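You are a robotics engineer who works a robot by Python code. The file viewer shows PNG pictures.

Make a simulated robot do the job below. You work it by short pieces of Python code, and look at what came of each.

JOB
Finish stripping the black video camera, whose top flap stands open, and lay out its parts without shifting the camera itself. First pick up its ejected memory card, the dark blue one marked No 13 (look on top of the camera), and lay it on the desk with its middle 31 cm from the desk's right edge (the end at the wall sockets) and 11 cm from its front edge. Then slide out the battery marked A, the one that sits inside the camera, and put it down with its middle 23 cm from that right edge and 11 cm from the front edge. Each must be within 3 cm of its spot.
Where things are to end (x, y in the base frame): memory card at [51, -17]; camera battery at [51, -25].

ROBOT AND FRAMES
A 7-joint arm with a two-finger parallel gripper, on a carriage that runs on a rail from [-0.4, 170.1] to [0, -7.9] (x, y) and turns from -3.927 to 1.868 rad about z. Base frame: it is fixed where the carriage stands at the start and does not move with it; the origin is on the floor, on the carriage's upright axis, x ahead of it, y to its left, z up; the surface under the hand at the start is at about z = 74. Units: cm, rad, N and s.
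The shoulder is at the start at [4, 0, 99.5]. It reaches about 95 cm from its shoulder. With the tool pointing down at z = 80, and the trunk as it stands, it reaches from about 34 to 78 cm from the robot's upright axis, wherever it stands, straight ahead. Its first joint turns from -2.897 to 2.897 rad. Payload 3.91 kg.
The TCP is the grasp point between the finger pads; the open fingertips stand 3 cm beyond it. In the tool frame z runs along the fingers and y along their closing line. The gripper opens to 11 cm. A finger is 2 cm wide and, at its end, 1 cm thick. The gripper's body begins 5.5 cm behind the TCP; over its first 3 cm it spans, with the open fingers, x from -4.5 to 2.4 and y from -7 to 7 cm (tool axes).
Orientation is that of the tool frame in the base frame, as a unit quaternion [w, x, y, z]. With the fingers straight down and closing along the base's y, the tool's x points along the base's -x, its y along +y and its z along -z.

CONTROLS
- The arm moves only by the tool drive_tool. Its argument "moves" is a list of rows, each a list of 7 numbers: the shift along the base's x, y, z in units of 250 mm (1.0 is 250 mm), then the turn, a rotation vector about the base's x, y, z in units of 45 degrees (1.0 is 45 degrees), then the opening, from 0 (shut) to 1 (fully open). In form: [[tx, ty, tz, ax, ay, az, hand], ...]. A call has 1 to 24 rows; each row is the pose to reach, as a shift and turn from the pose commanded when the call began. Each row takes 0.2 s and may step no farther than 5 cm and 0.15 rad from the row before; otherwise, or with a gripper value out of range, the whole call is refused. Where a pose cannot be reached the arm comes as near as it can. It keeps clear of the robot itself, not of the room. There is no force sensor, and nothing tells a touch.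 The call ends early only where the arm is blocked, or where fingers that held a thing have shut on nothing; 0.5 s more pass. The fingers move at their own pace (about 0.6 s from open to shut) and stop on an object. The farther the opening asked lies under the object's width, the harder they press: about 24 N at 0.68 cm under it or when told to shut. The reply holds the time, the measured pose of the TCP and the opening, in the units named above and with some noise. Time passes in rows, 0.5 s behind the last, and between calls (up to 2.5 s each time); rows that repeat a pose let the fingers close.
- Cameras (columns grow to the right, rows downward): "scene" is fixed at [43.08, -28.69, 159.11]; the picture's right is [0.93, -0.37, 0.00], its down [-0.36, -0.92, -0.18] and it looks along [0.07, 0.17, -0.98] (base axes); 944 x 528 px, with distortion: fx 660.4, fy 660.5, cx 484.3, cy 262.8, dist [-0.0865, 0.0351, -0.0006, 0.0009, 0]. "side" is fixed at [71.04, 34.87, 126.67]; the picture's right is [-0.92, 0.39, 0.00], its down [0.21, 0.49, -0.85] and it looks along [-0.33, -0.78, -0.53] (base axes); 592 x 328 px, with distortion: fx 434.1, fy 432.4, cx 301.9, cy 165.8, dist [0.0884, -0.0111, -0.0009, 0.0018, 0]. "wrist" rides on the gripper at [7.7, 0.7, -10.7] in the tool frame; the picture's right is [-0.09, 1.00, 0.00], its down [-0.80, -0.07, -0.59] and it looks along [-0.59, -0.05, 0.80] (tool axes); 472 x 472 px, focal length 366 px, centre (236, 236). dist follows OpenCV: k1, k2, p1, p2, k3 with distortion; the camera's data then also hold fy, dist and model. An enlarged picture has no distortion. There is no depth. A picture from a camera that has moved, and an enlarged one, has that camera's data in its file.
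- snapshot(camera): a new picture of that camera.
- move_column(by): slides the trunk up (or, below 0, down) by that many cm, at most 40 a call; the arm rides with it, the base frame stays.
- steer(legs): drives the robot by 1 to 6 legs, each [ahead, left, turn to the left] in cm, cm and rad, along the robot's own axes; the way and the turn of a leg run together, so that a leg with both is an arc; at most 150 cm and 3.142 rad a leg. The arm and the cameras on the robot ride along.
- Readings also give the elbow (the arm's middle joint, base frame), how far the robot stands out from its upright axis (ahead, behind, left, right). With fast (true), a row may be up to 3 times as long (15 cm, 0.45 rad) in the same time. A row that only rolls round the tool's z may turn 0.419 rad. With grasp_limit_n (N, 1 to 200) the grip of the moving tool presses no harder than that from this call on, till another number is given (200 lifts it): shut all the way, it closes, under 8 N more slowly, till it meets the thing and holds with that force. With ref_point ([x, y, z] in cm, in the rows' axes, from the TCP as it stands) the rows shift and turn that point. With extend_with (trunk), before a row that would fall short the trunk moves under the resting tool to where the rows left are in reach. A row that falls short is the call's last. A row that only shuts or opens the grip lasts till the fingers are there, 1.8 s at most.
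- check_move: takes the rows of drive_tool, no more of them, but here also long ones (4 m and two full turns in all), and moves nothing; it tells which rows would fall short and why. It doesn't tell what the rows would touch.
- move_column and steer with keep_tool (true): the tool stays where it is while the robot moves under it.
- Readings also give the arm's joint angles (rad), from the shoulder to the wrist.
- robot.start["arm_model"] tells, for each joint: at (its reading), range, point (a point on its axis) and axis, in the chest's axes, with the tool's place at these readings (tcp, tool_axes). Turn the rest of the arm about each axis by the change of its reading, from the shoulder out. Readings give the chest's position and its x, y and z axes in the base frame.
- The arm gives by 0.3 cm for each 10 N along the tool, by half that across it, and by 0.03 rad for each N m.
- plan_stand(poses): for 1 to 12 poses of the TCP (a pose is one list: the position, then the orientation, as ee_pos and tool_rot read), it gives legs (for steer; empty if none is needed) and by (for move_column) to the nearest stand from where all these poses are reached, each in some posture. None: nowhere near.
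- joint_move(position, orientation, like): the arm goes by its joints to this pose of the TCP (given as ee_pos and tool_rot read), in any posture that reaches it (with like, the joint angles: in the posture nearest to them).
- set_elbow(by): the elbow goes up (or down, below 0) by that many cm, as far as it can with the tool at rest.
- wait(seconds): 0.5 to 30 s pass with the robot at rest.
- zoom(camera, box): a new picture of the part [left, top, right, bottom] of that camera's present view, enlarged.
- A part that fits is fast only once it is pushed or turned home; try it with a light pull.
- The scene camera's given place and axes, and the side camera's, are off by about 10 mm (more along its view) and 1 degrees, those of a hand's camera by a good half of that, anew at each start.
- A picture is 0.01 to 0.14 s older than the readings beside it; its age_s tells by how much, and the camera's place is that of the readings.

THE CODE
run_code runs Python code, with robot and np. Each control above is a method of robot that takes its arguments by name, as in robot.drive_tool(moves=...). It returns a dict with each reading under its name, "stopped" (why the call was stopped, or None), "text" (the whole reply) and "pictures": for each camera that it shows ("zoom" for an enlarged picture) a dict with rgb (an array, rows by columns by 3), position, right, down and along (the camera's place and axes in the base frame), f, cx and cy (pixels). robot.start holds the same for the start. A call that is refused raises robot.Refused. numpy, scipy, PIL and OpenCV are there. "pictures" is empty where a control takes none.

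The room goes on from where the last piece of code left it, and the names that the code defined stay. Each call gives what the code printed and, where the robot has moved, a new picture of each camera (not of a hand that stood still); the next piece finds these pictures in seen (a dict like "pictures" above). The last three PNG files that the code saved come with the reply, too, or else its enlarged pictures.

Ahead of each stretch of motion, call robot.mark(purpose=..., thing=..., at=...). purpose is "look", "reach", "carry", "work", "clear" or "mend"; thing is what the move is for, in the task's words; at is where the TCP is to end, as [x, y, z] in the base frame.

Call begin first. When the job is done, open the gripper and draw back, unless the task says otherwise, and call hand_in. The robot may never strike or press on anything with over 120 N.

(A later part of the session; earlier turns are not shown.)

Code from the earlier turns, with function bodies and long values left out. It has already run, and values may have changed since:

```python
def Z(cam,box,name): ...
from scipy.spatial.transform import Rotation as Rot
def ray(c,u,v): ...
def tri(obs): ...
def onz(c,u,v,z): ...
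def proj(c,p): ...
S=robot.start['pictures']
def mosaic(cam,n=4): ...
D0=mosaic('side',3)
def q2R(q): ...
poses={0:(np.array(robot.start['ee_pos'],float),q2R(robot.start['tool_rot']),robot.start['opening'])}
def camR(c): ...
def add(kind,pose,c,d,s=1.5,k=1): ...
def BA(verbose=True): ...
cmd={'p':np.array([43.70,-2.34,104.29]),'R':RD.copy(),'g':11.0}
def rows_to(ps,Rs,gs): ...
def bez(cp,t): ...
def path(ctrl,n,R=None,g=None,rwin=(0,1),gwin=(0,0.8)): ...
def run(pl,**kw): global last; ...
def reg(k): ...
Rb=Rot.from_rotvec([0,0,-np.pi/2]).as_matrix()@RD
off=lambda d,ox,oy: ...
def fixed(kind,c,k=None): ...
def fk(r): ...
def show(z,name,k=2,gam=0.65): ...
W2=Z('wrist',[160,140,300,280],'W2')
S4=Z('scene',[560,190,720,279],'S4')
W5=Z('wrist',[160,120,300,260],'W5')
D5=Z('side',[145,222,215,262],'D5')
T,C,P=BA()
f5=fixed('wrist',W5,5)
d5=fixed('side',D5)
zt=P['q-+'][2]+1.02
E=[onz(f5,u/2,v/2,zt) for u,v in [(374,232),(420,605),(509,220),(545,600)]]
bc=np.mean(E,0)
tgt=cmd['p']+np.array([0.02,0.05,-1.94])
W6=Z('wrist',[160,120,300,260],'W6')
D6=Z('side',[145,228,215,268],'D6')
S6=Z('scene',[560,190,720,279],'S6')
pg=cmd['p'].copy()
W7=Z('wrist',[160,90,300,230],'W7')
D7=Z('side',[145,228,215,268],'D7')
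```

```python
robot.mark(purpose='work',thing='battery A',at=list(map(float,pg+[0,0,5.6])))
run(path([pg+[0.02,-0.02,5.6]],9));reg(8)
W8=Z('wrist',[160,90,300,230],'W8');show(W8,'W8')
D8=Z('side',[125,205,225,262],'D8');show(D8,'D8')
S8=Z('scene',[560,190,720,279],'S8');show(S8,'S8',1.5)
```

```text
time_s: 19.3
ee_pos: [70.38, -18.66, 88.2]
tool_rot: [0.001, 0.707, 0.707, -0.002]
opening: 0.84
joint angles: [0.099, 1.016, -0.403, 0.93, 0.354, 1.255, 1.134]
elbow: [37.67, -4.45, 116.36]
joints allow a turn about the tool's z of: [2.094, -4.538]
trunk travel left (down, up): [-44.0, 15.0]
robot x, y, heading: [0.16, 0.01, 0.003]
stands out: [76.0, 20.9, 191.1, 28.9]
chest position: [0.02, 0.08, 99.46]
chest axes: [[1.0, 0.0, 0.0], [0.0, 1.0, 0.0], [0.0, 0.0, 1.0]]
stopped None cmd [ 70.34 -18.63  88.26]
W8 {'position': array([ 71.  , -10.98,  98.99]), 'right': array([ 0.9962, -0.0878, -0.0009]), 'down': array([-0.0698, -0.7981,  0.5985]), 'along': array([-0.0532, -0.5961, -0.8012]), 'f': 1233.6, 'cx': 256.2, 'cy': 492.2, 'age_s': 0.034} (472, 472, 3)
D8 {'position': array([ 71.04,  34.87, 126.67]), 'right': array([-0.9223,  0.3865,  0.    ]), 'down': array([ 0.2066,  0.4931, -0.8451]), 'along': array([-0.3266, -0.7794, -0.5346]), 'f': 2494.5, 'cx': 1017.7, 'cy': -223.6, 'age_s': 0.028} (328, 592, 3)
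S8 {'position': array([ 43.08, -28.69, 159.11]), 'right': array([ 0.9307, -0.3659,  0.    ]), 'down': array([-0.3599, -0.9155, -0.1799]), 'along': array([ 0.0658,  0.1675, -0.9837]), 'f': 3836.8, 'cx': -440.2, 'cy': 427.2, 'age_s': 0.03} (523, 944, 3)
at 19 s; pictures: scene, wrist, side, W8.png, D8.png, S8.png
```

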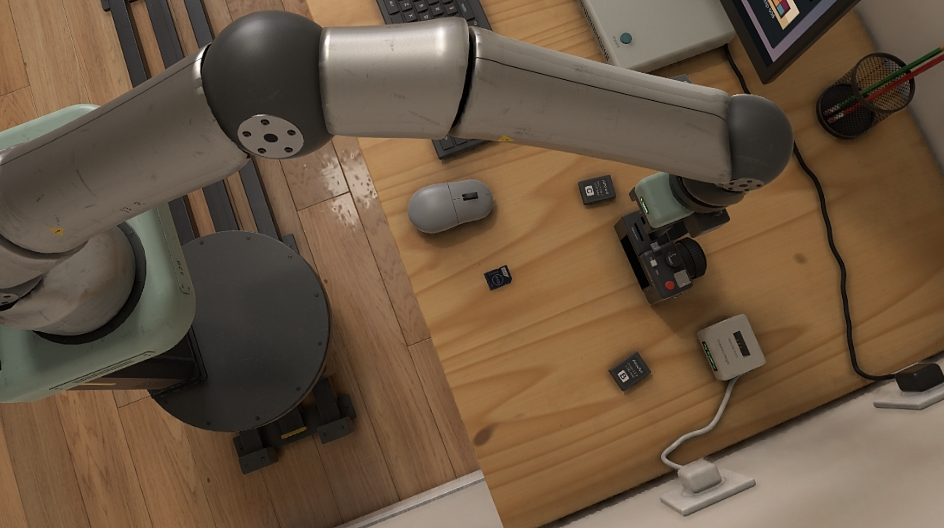

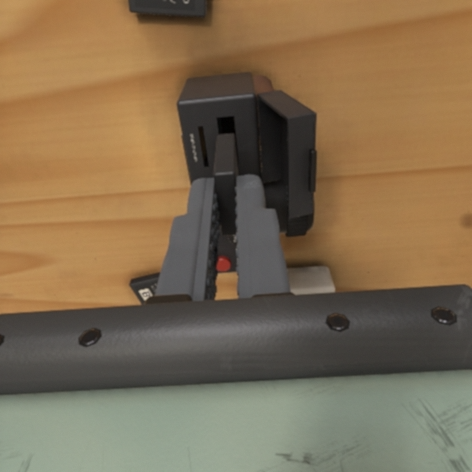

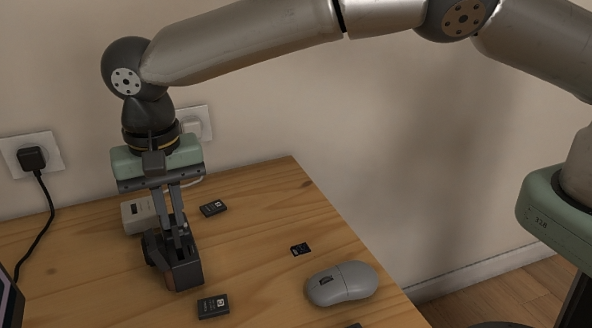

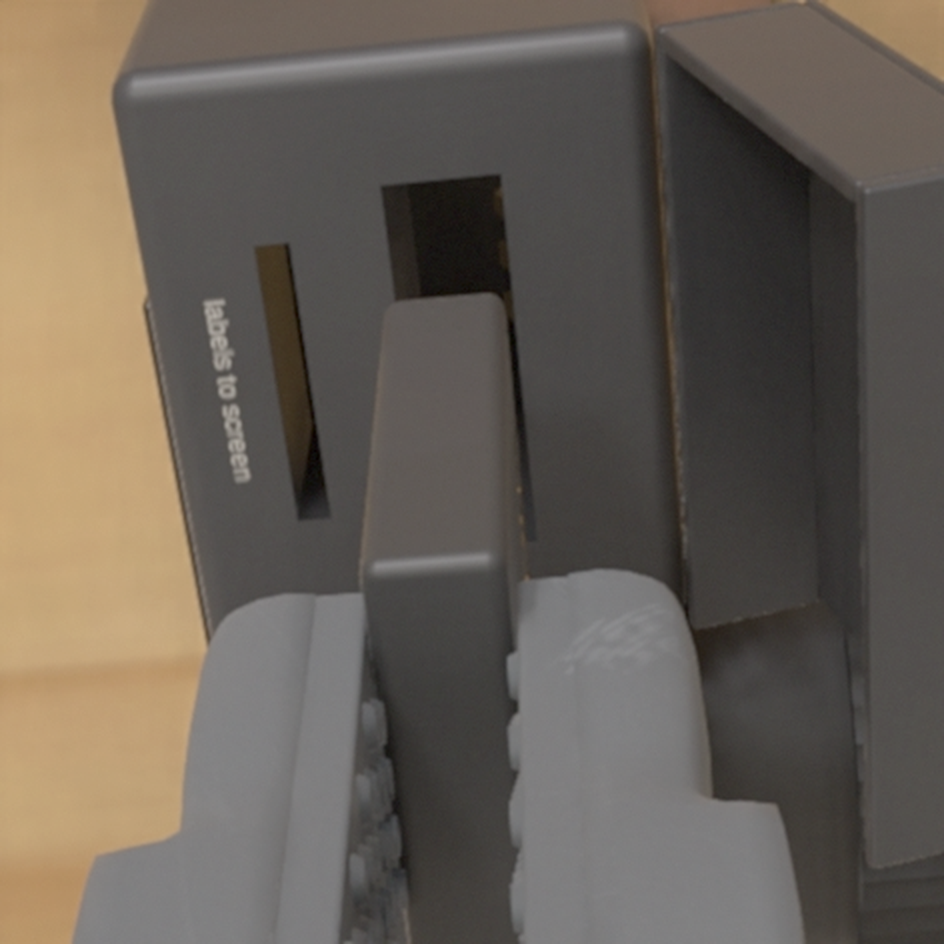

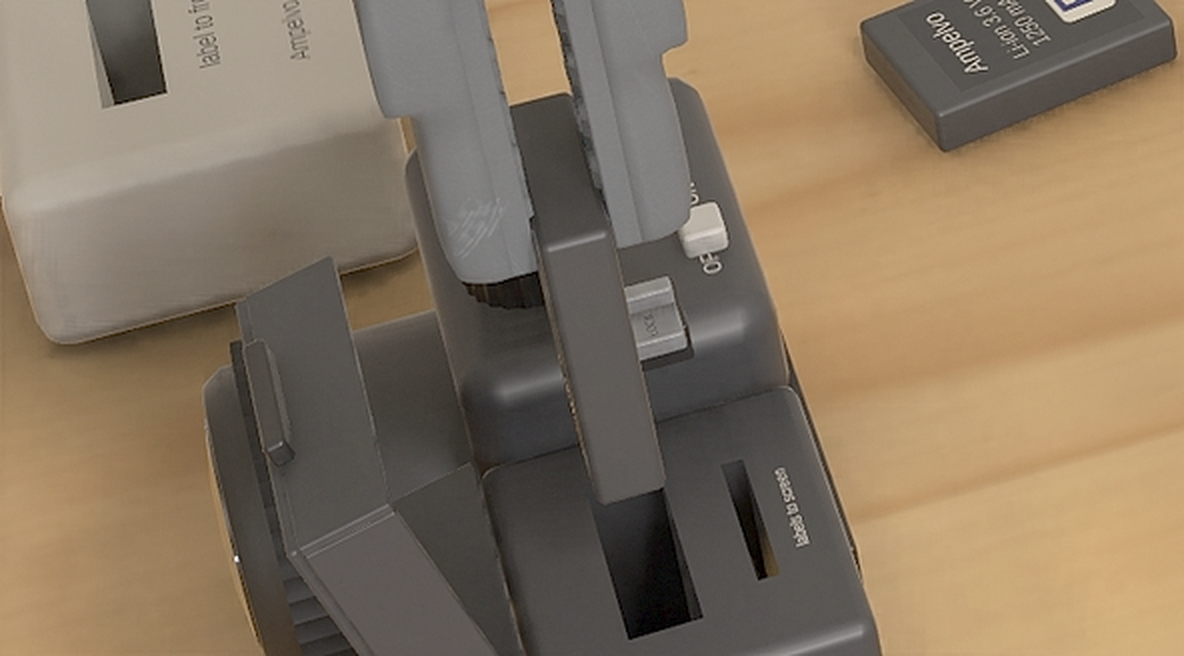

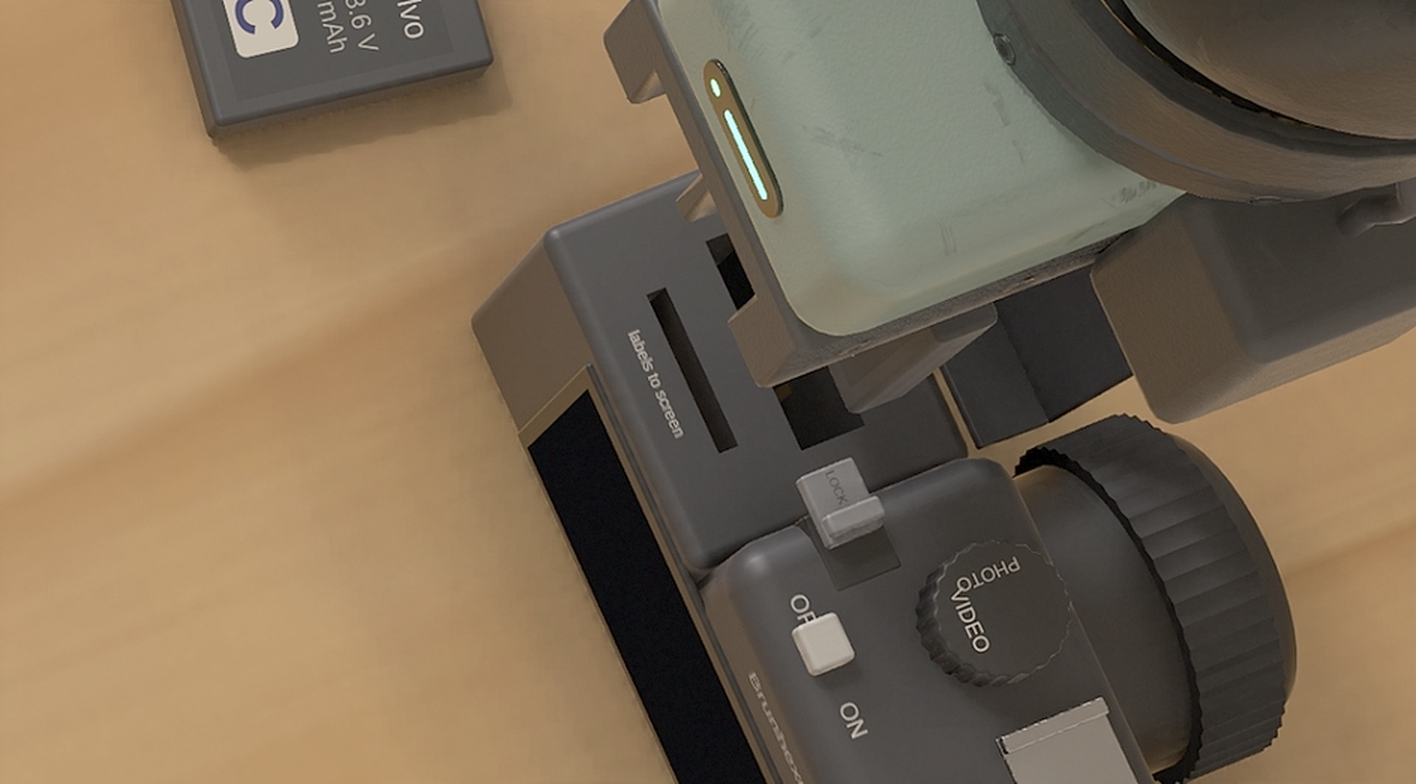

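```python
T[8]=poses[8]
f8=fixed('wrist',W8,8);d8=fixed('side',D8)
def intool(c,u,v,k,x):
    o,d=ray(c,u,v);o=T[k][1].T@(o-T[k][0]);d=T[k][1].T@d;return (o+d*(x-o[0])/d[0]).round(2)
print('wrist top,bottom',intool(f8,431/2,563/2,8,1.58),intool(f8,443/2,296/2,8,1.58))
print('side top,bottom',intool(d8,573/2,239/2,8,1.58),intool(d8,632/2,498/2,8,1.58),'tip',intool(d8,619/2,248/2,8,0.956))
print('battery B length',np.linalg.norm(onz(d8,941/2,115/2,74.92)-onz(d8,1175/2,25/2,74.92)))
print('slot now',onz(d8,703/2,617/2,79.44),P['q-+'])
print('card',onz(fixed('scene',seen['scene']),498,277.5,74.27))
```

```text
wrist top,bottom [ 1.58 -0.    2.1 ] [1.58 0.01 6.45]
side top,bottom [ 1.58 -0.04  2.12] [ 1.58 -0.05  6.52] tip [ 0.96 -0.58  2.94]
battery B length 4.252152396140101
slot now [ 69.77 -16.99  79.44] [ 69.92056502 -16.99125631  79.45485633]
card [ 50.91 -16.93  74.27]
at 19 s; pictures: none, as the robot has not moved
```

```python
tgt=np.array([51.0,-25.0,80.55])
Rp=Rot.from_rotvec([0.003,-0.001,0]).as_matrix()@Rb
pl=path([cmd['p']+[-3,-0.3,2.2],[51.3,-25,90],tgt+[0,0,0.25]],14,R=Rp)
for dz in (0.1,0.0):
    pl[0].append(tgt+[0,0,dz]);pl[1].append(Rp);pl[2].append(0.0)
print(robot.check_move(moves=rows_to(*pl))['text'])
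robot.mark(purpose='carry',thing='battery A',at=list(map(float,tgt)))
run(pl);reg(9);T[9]=poses[9]
W9=Z('wrist',[160,90,300,230],'W9');show(W9,'W9')
u,v=proj(fixed('side',S['side']),[51,-25,76.5]);bx=[u-35,v-20,u+35,v+20];D9=Z('side',bx,'D9');show(D9,'D9')
```

```text
every row is in reach
time_s: 22.7
ee_pos: [51.18, -25.16, 80.63]
tool_rot: [0.0, 0.707, 0.707, 0.002]
opening: 0.84
joint angles: [0.192, 0.737, -0.403, 1.745, 0.407, 0.744, 0.764]
elbow: [31.34, -7.09, 125.2]
joints allow a turn about the tool's z of: [2.793, -4.887]
trunk travel left (down, up): [-44.0, 15.0]
robot x, y, heading: [0.16, 0.01, 0.003]
stands out: [57.0, 20.9, 191.1, 31.1]
chest position: [0.01, 0.09, 99.47]
chest axes: [[1.0, 0.0, 0.0001], [0.0, 1.0, -0.0001], [-0.0001, 0.0001, 1.0]]
stopped None cmd [ 51.   -25.    80.55]
W9 {'position': array([ 51.7 , -17.39,  91.48]), 'right': array([ 0.9963, -0.0869,  0.0002]), 'down': array([-0.0701, -0.8037,  0.591 ]), 'along': array([-0.0512, -0.5888, -0.8067]), 'f': 1233.6, 'cx': 256.2, 'cy': 492.2, 'age_s': 0.044} (472, 472, 3)
D9 {'position': array([ 71.04,  34.87, 126.67]), 'right': array([-0.9223,  0.3865,  0.    ]), 'down': array([ 0.2066,  0.4931, -0.8451]), 'along': array([-0.3266, -0.7794, -0.5346]), 'f': 3558.6, 'cx': 454.7, 'cy': -217.4, 'age_s': 0.038} (328, 592, 3)
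at 23 s; pictures: scene, wrist, side, W9.png, D9.png
```

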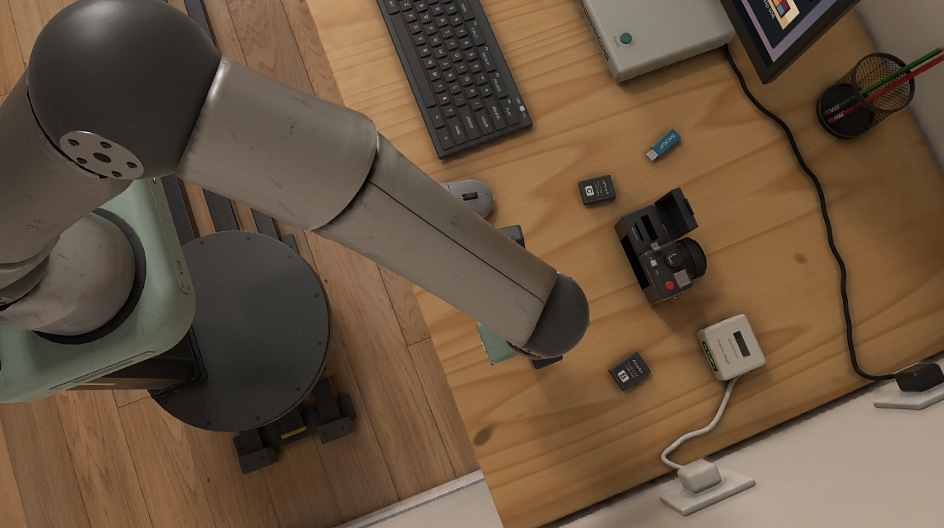

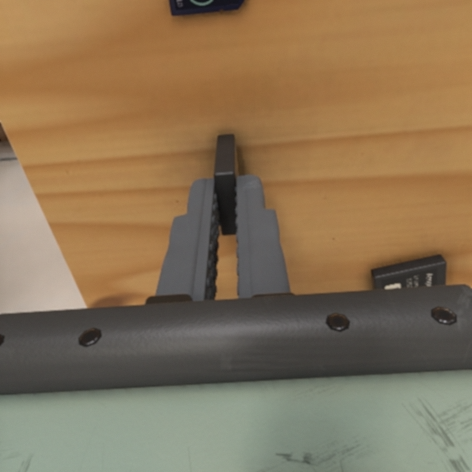

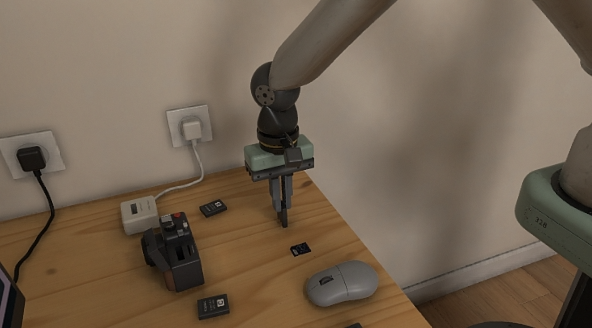

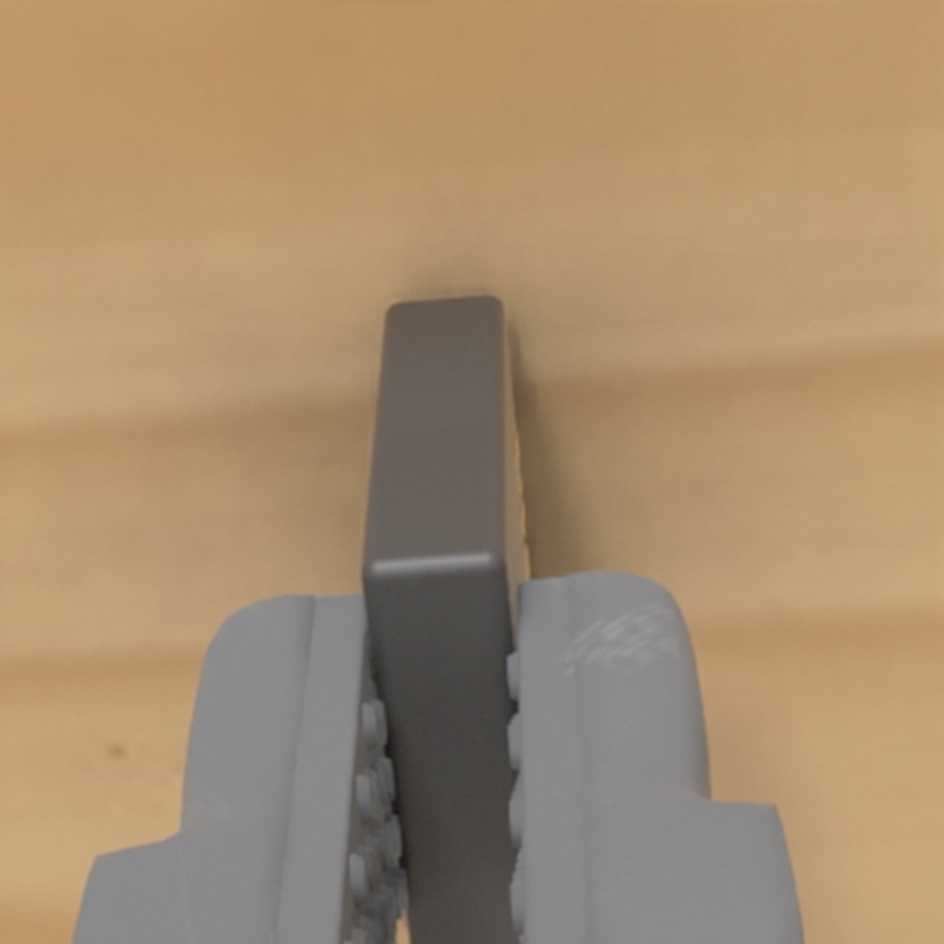

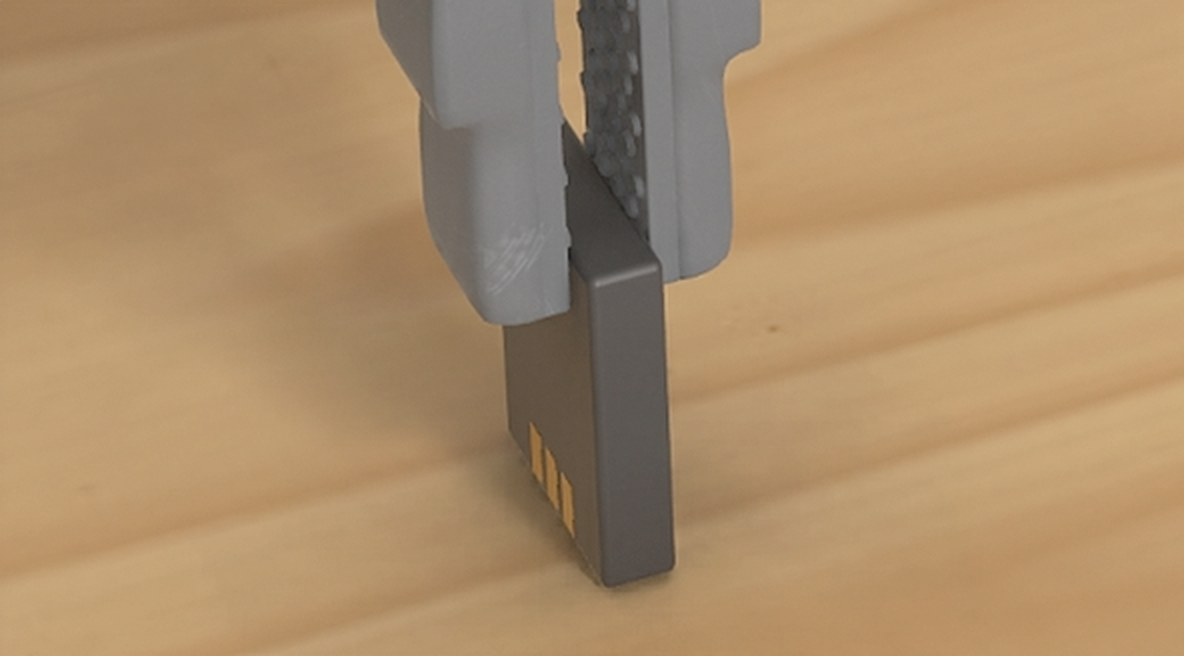

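```python
f9=fixed('wrist',W9,9);d9=fixed('side',D9)
print('dot by side',onz(d9,773/2,328/2,74.06),'by wrist',onz(f9,117/2,750/2,74.06),'tri',tri([(d9,773/2,328/2),(f9,117/2,750/2)]))
print('foot by side',onz(d9,641/2,580/2,74.09),'by wrist',onz(f9,444/2,299/2,74.09),'tri',tri([(d9,641/2,580/2),(f9,444/2,299/2)]))
def edge(z,u0,u1,v0,v1):
    g=z['rgb'][v0:v1,u0:u1].astype(float).mean((1,2));d=np.abs(np.diff(g));i=d.argmax();w=d[max(i-3,0):i+4];return v0+(np.arange(max(i-3,0),i+4)[:len(w)]*w).sum()/w.sum()
print('foot edge',edge(W8,215,235,135,160),edge(W9,215,235,135,160))
print('finger edge',edge(W8,160,175,285,310),edge(W9,160,175,285,310))
zz=Z('side',[u-14,v+4,u+14,v+20],'zz');show(zz,'zz',2,0.9)
```

```text
dot by side [ 48.02 -27.06  74.06] by wrist [ 48.12 -27.25  74.06] tri (array([ 47.99, -27.34,  73.84]), [0.08, 0.08])
foot by side [ 51.12 -23.41  74.09] by wrist [ 51.21 -23.62  74.09] tri (array([ 51.13, -23.64,  73.92]), [0.09, 0.09])
foot edge 147.09697175910173 147.9615192403798
finger edge 296.39322033898304 296.95902688860434
zz {'position': array([ 71.04,  34.87, 126.67]), 'right': array([-0.9223,  0.3865,  0.    ]), 'down': array([ 0.2066,  0.4931, -0.8451]), 'along': array([-0.3266, -0.7794, -0.5346]), 'f': 6935.8, 'cx': 605.4, 'cy': -771.0, 'age_s': 0.038} (328, 592, 3)
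at 23 s; pictures: zz.png
```

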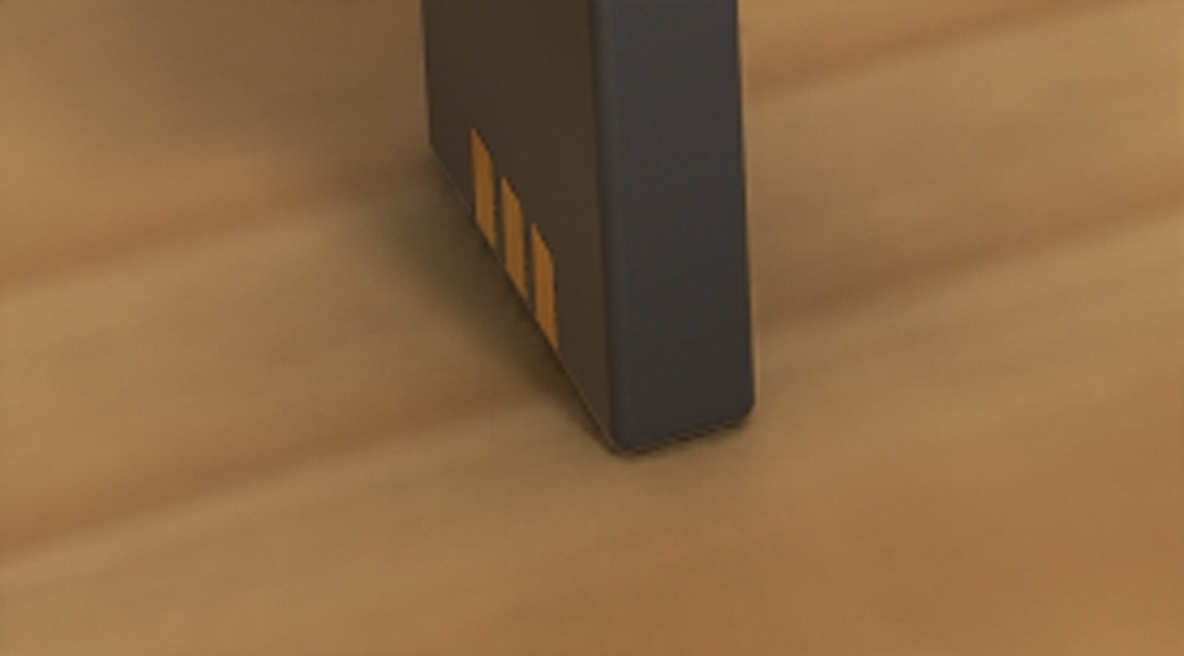

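```python
p=cmd['p'].copy();end=p+[-1.5,3,15]
robot.mark(purpose='clear',thing='battery A',at=list(map(float,end)))
g0=cmd['g'];cmd['g']=3.2
up=path([p+[0,0,8],end],9,g=11.0,gwin=(0,0.9));cmd['g']=g0
pl=([p+[0,0,-0.05]]*2+up[0],[cmd['R']]*2+up[1],[1.5,3.2]+up[2])
run(pl)
u,v=proj(fixed('side',S['side']),[51,-21,75.5]);DA=Z('side',[u-55,v-31,u+55,v+31],'DA');show(DA,'DA',2,0.8)
SA=Z('scene',[430,170,750,380],'SA');show(SA,'SA',1.5,0.8)
WA=Z('wrist',[130,0,310,180],'WA');show(WA,'WA',2,0.8)
```

```text
time_s: 25.7
ee_pos: [49.5, -21.9, 95.57]
tool_rot: [0.001, 0.707, 0.707, 0.003]
opening: 10.9
joint angles: [0.058, 0.447, -0.508, 1.754, 0.258, 1.004, 0.906]
elbow: [23.27, -3.09, 132.06]
joints allow a turn about the tool's z of: [2.793, -4.887]
trunk travel left (down, up): [-44.0, 15.0]
robot x, y, heading: [0.16, 0.01, 0.003]
stands out: [56.5, 20.9, 191.1, 28.9]
chest position: [0.02, 0.08, 99.46]
chest axes: [[1.0, 0.0, 0.0], [0.0, 1.0, -0.0001], [0.0, 0.0001, 1.0]]
stopped None cmd [ 49.5  -22.    95.55]
DA {'position': array([ 71.04,  34.87, 126.67]), 'right': array([-0.9223,  0.3865,  0.    ]), 'down': array([ 0.2066,  0.4931, -0.8451]), 'along': array([-0.3266, -0.7794, -0.5346]), 'f': 2296.9, 'cx': 354.5, 'cy': -172.3, 'age_s': 0.046} (328, 592, 3)
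SA {'position': array([ 43.08, -28.69, 159.11]), 'right': array([ 0.9307, -0.3659,  0.    ]), 'down': array([-0.3599, -0.9155, -0.1799]), 'along': array([ 0.0658,  0.1675, -0.9837]), 'f': 1621.1, 'cx': 207.8, 'cy': 230.6, 'age_s': 0.048} (523, 944, 3)
WA {'position': array([ 50.07, -14.37, 106.44]), 'right': array([ 0.9964, -0.0847,  0.0037]), 'down': array([-0.0703, -0.8024,  0.5926]), 'along': array([-0.0473, -0.5908, -0.8054]), 'f': 959.5, 'cx': 278.0, 'cy': 618.8, 'age_s': 0.019} (472, 472, 3)
at 26 s; pictures: scene, wrist, side, DA.png, SA.png, WA.png
```

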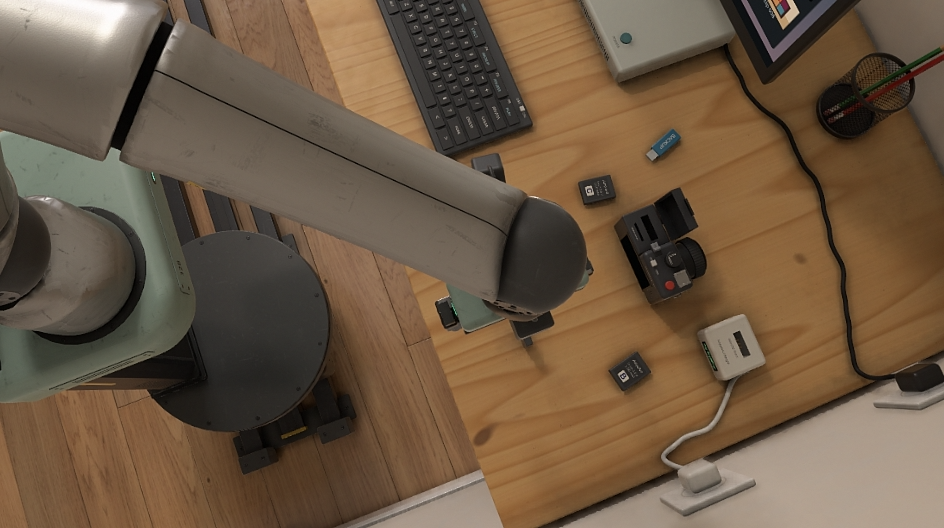

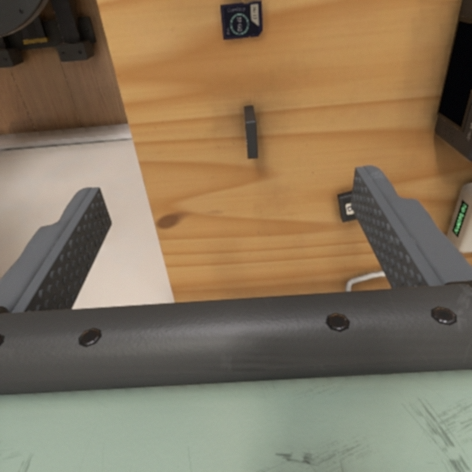

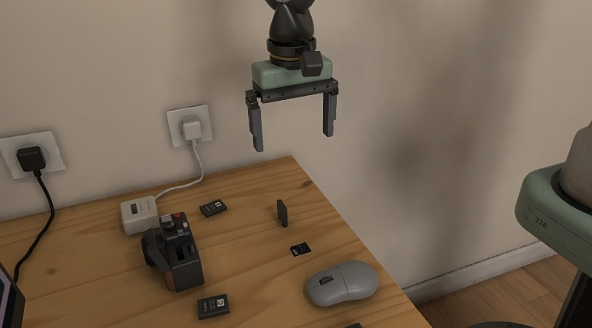

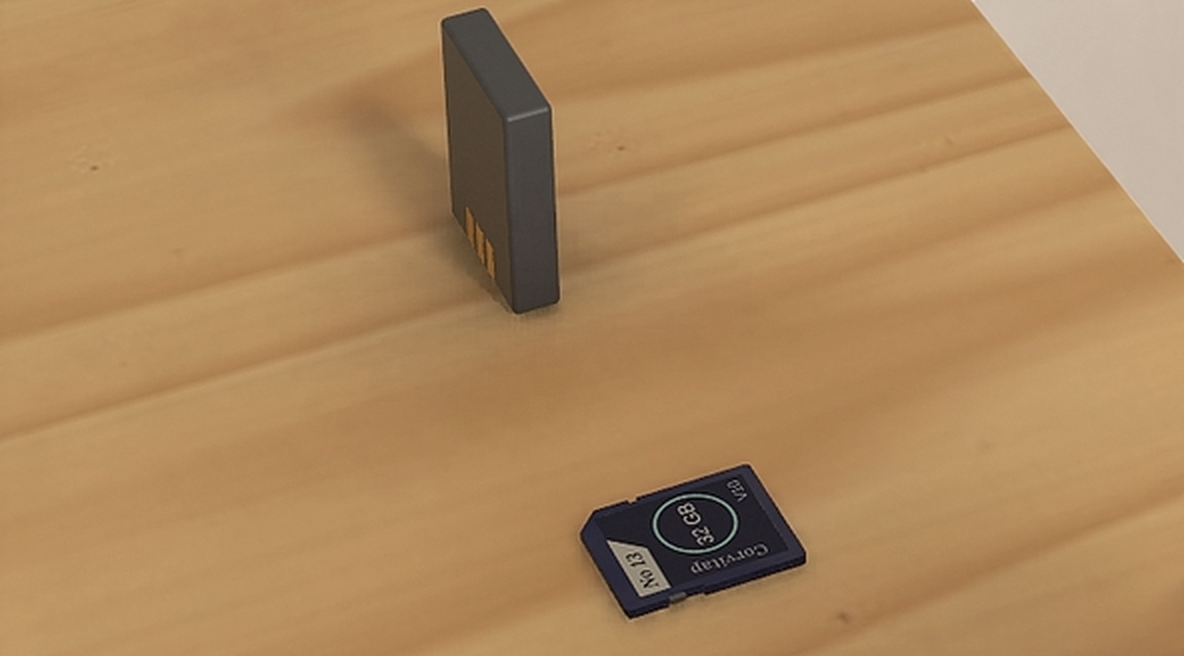

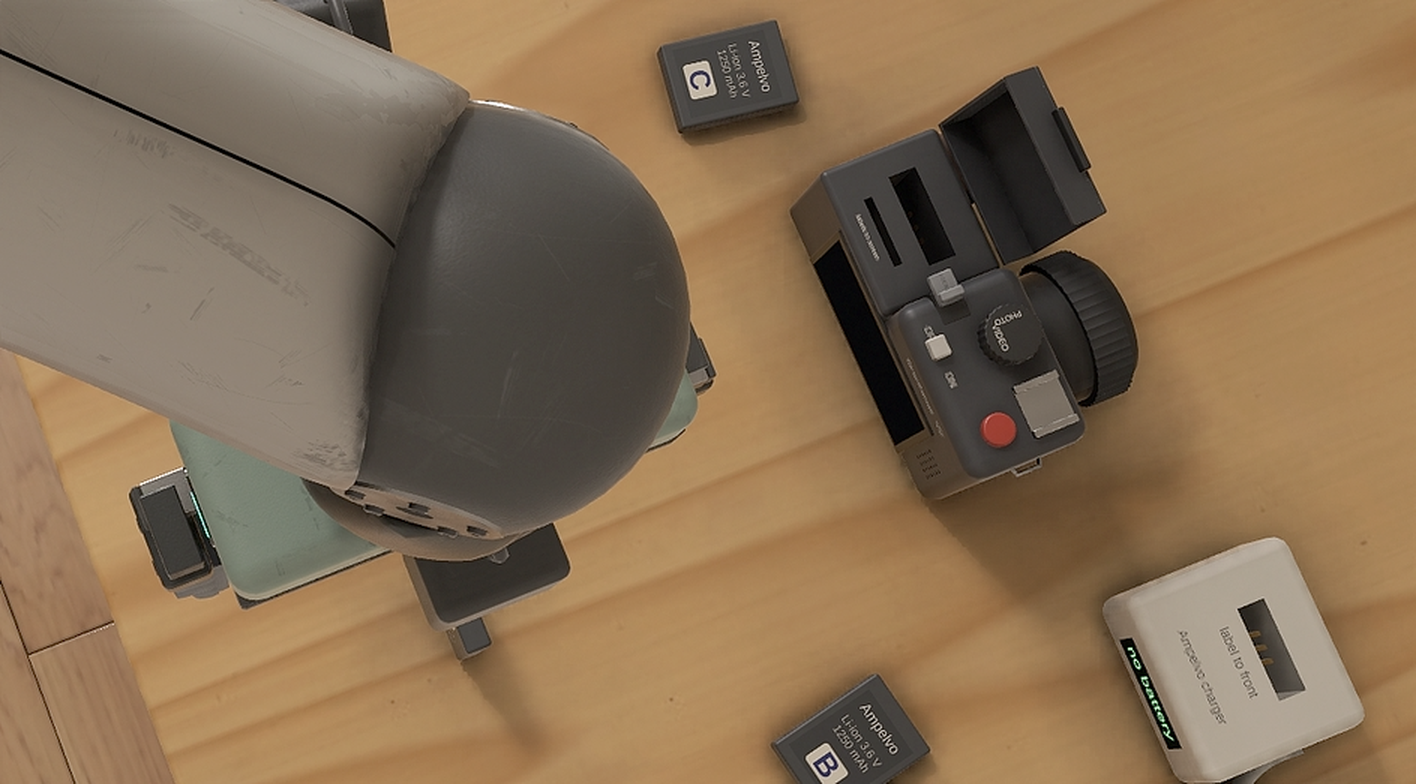

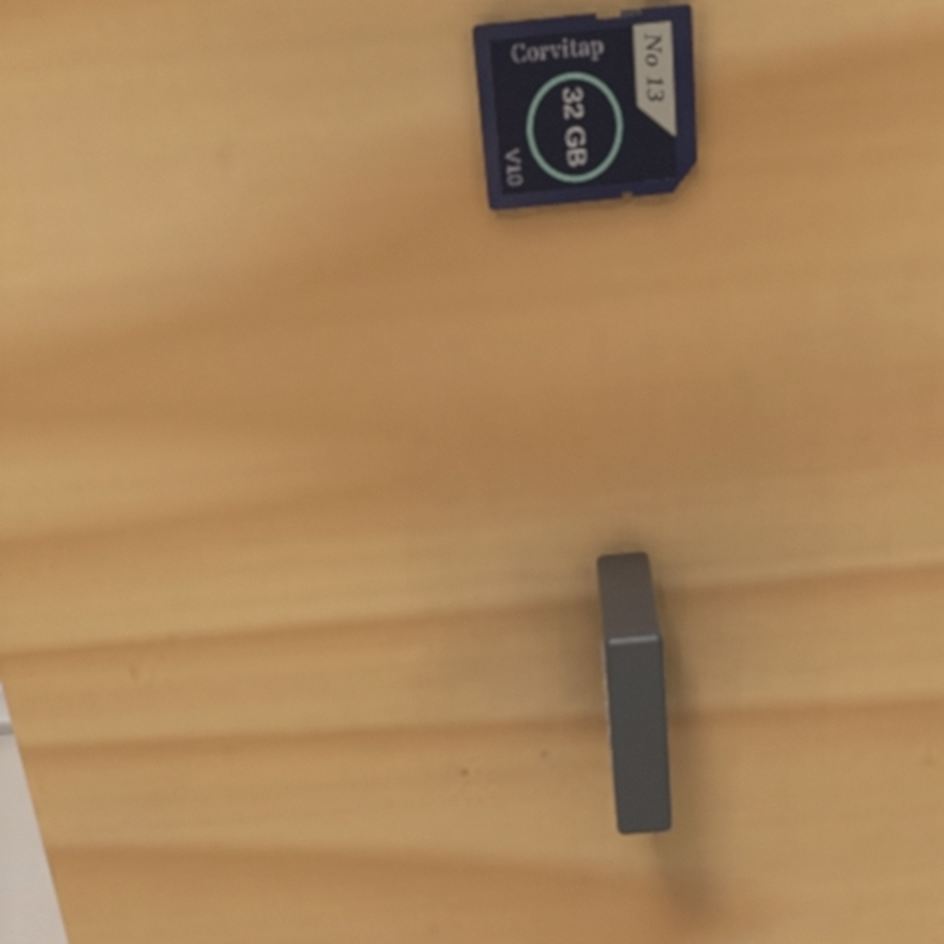

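```python
dA=fixed('side',DA);sA=fixed('scene',SA)
print('card',onz(dA,690/2,537/2,74.27),'battery',onz(dA,497/2,64/2,78.45))
print('desk corner',onz(fixed('side',D0),874,465,74.06),'front edge',onz(sA,113/1.5,624/1.5,74.06))
print('camera: red',onz(sA,999/1.5,429/1.5,P['red'][2]),P['red'].round(2),'slot',onz(sA,890/1.5,177/1.5,79.45),P['q-+'].round(2))
DB=Z('side',[u-55,v-31,u+55,v+31],'DB')
```

```text
card [ 50.95 -16.88  74.27] battery [ 51.1  -24.89  78.45]
desk corner [ 40.28 -47.4   74.06] front edge [ 40.   -21.08  74.06]
camera: red [ 69.18 -26.21  81.03] [ 69.22 -26.24  81.03] slot [ 69.8  -17.    79.45] [ 69.92 -16.99  79.45]
DB {'position': array([ 71.04,  34.87, 126.67]), 'right': array([-0.9223,  0.3865,  0.    ]), 'down': array([ 0.2066,  0.4931, -0.8451]), 'along': array([-0.3266, -0.7794, -0.5346]), 'f': 2296.9, 'cx': 354.5, 'cy': -172.3, 'age_s': 0.046} (328, 592, 3)
at 26 s; pictures: DB.png
```

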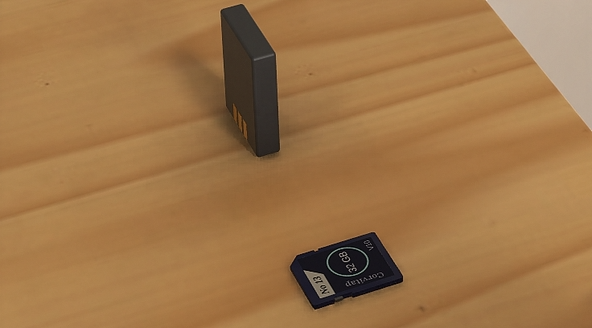

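Request:
hand_in()

```text
Handed in.
```

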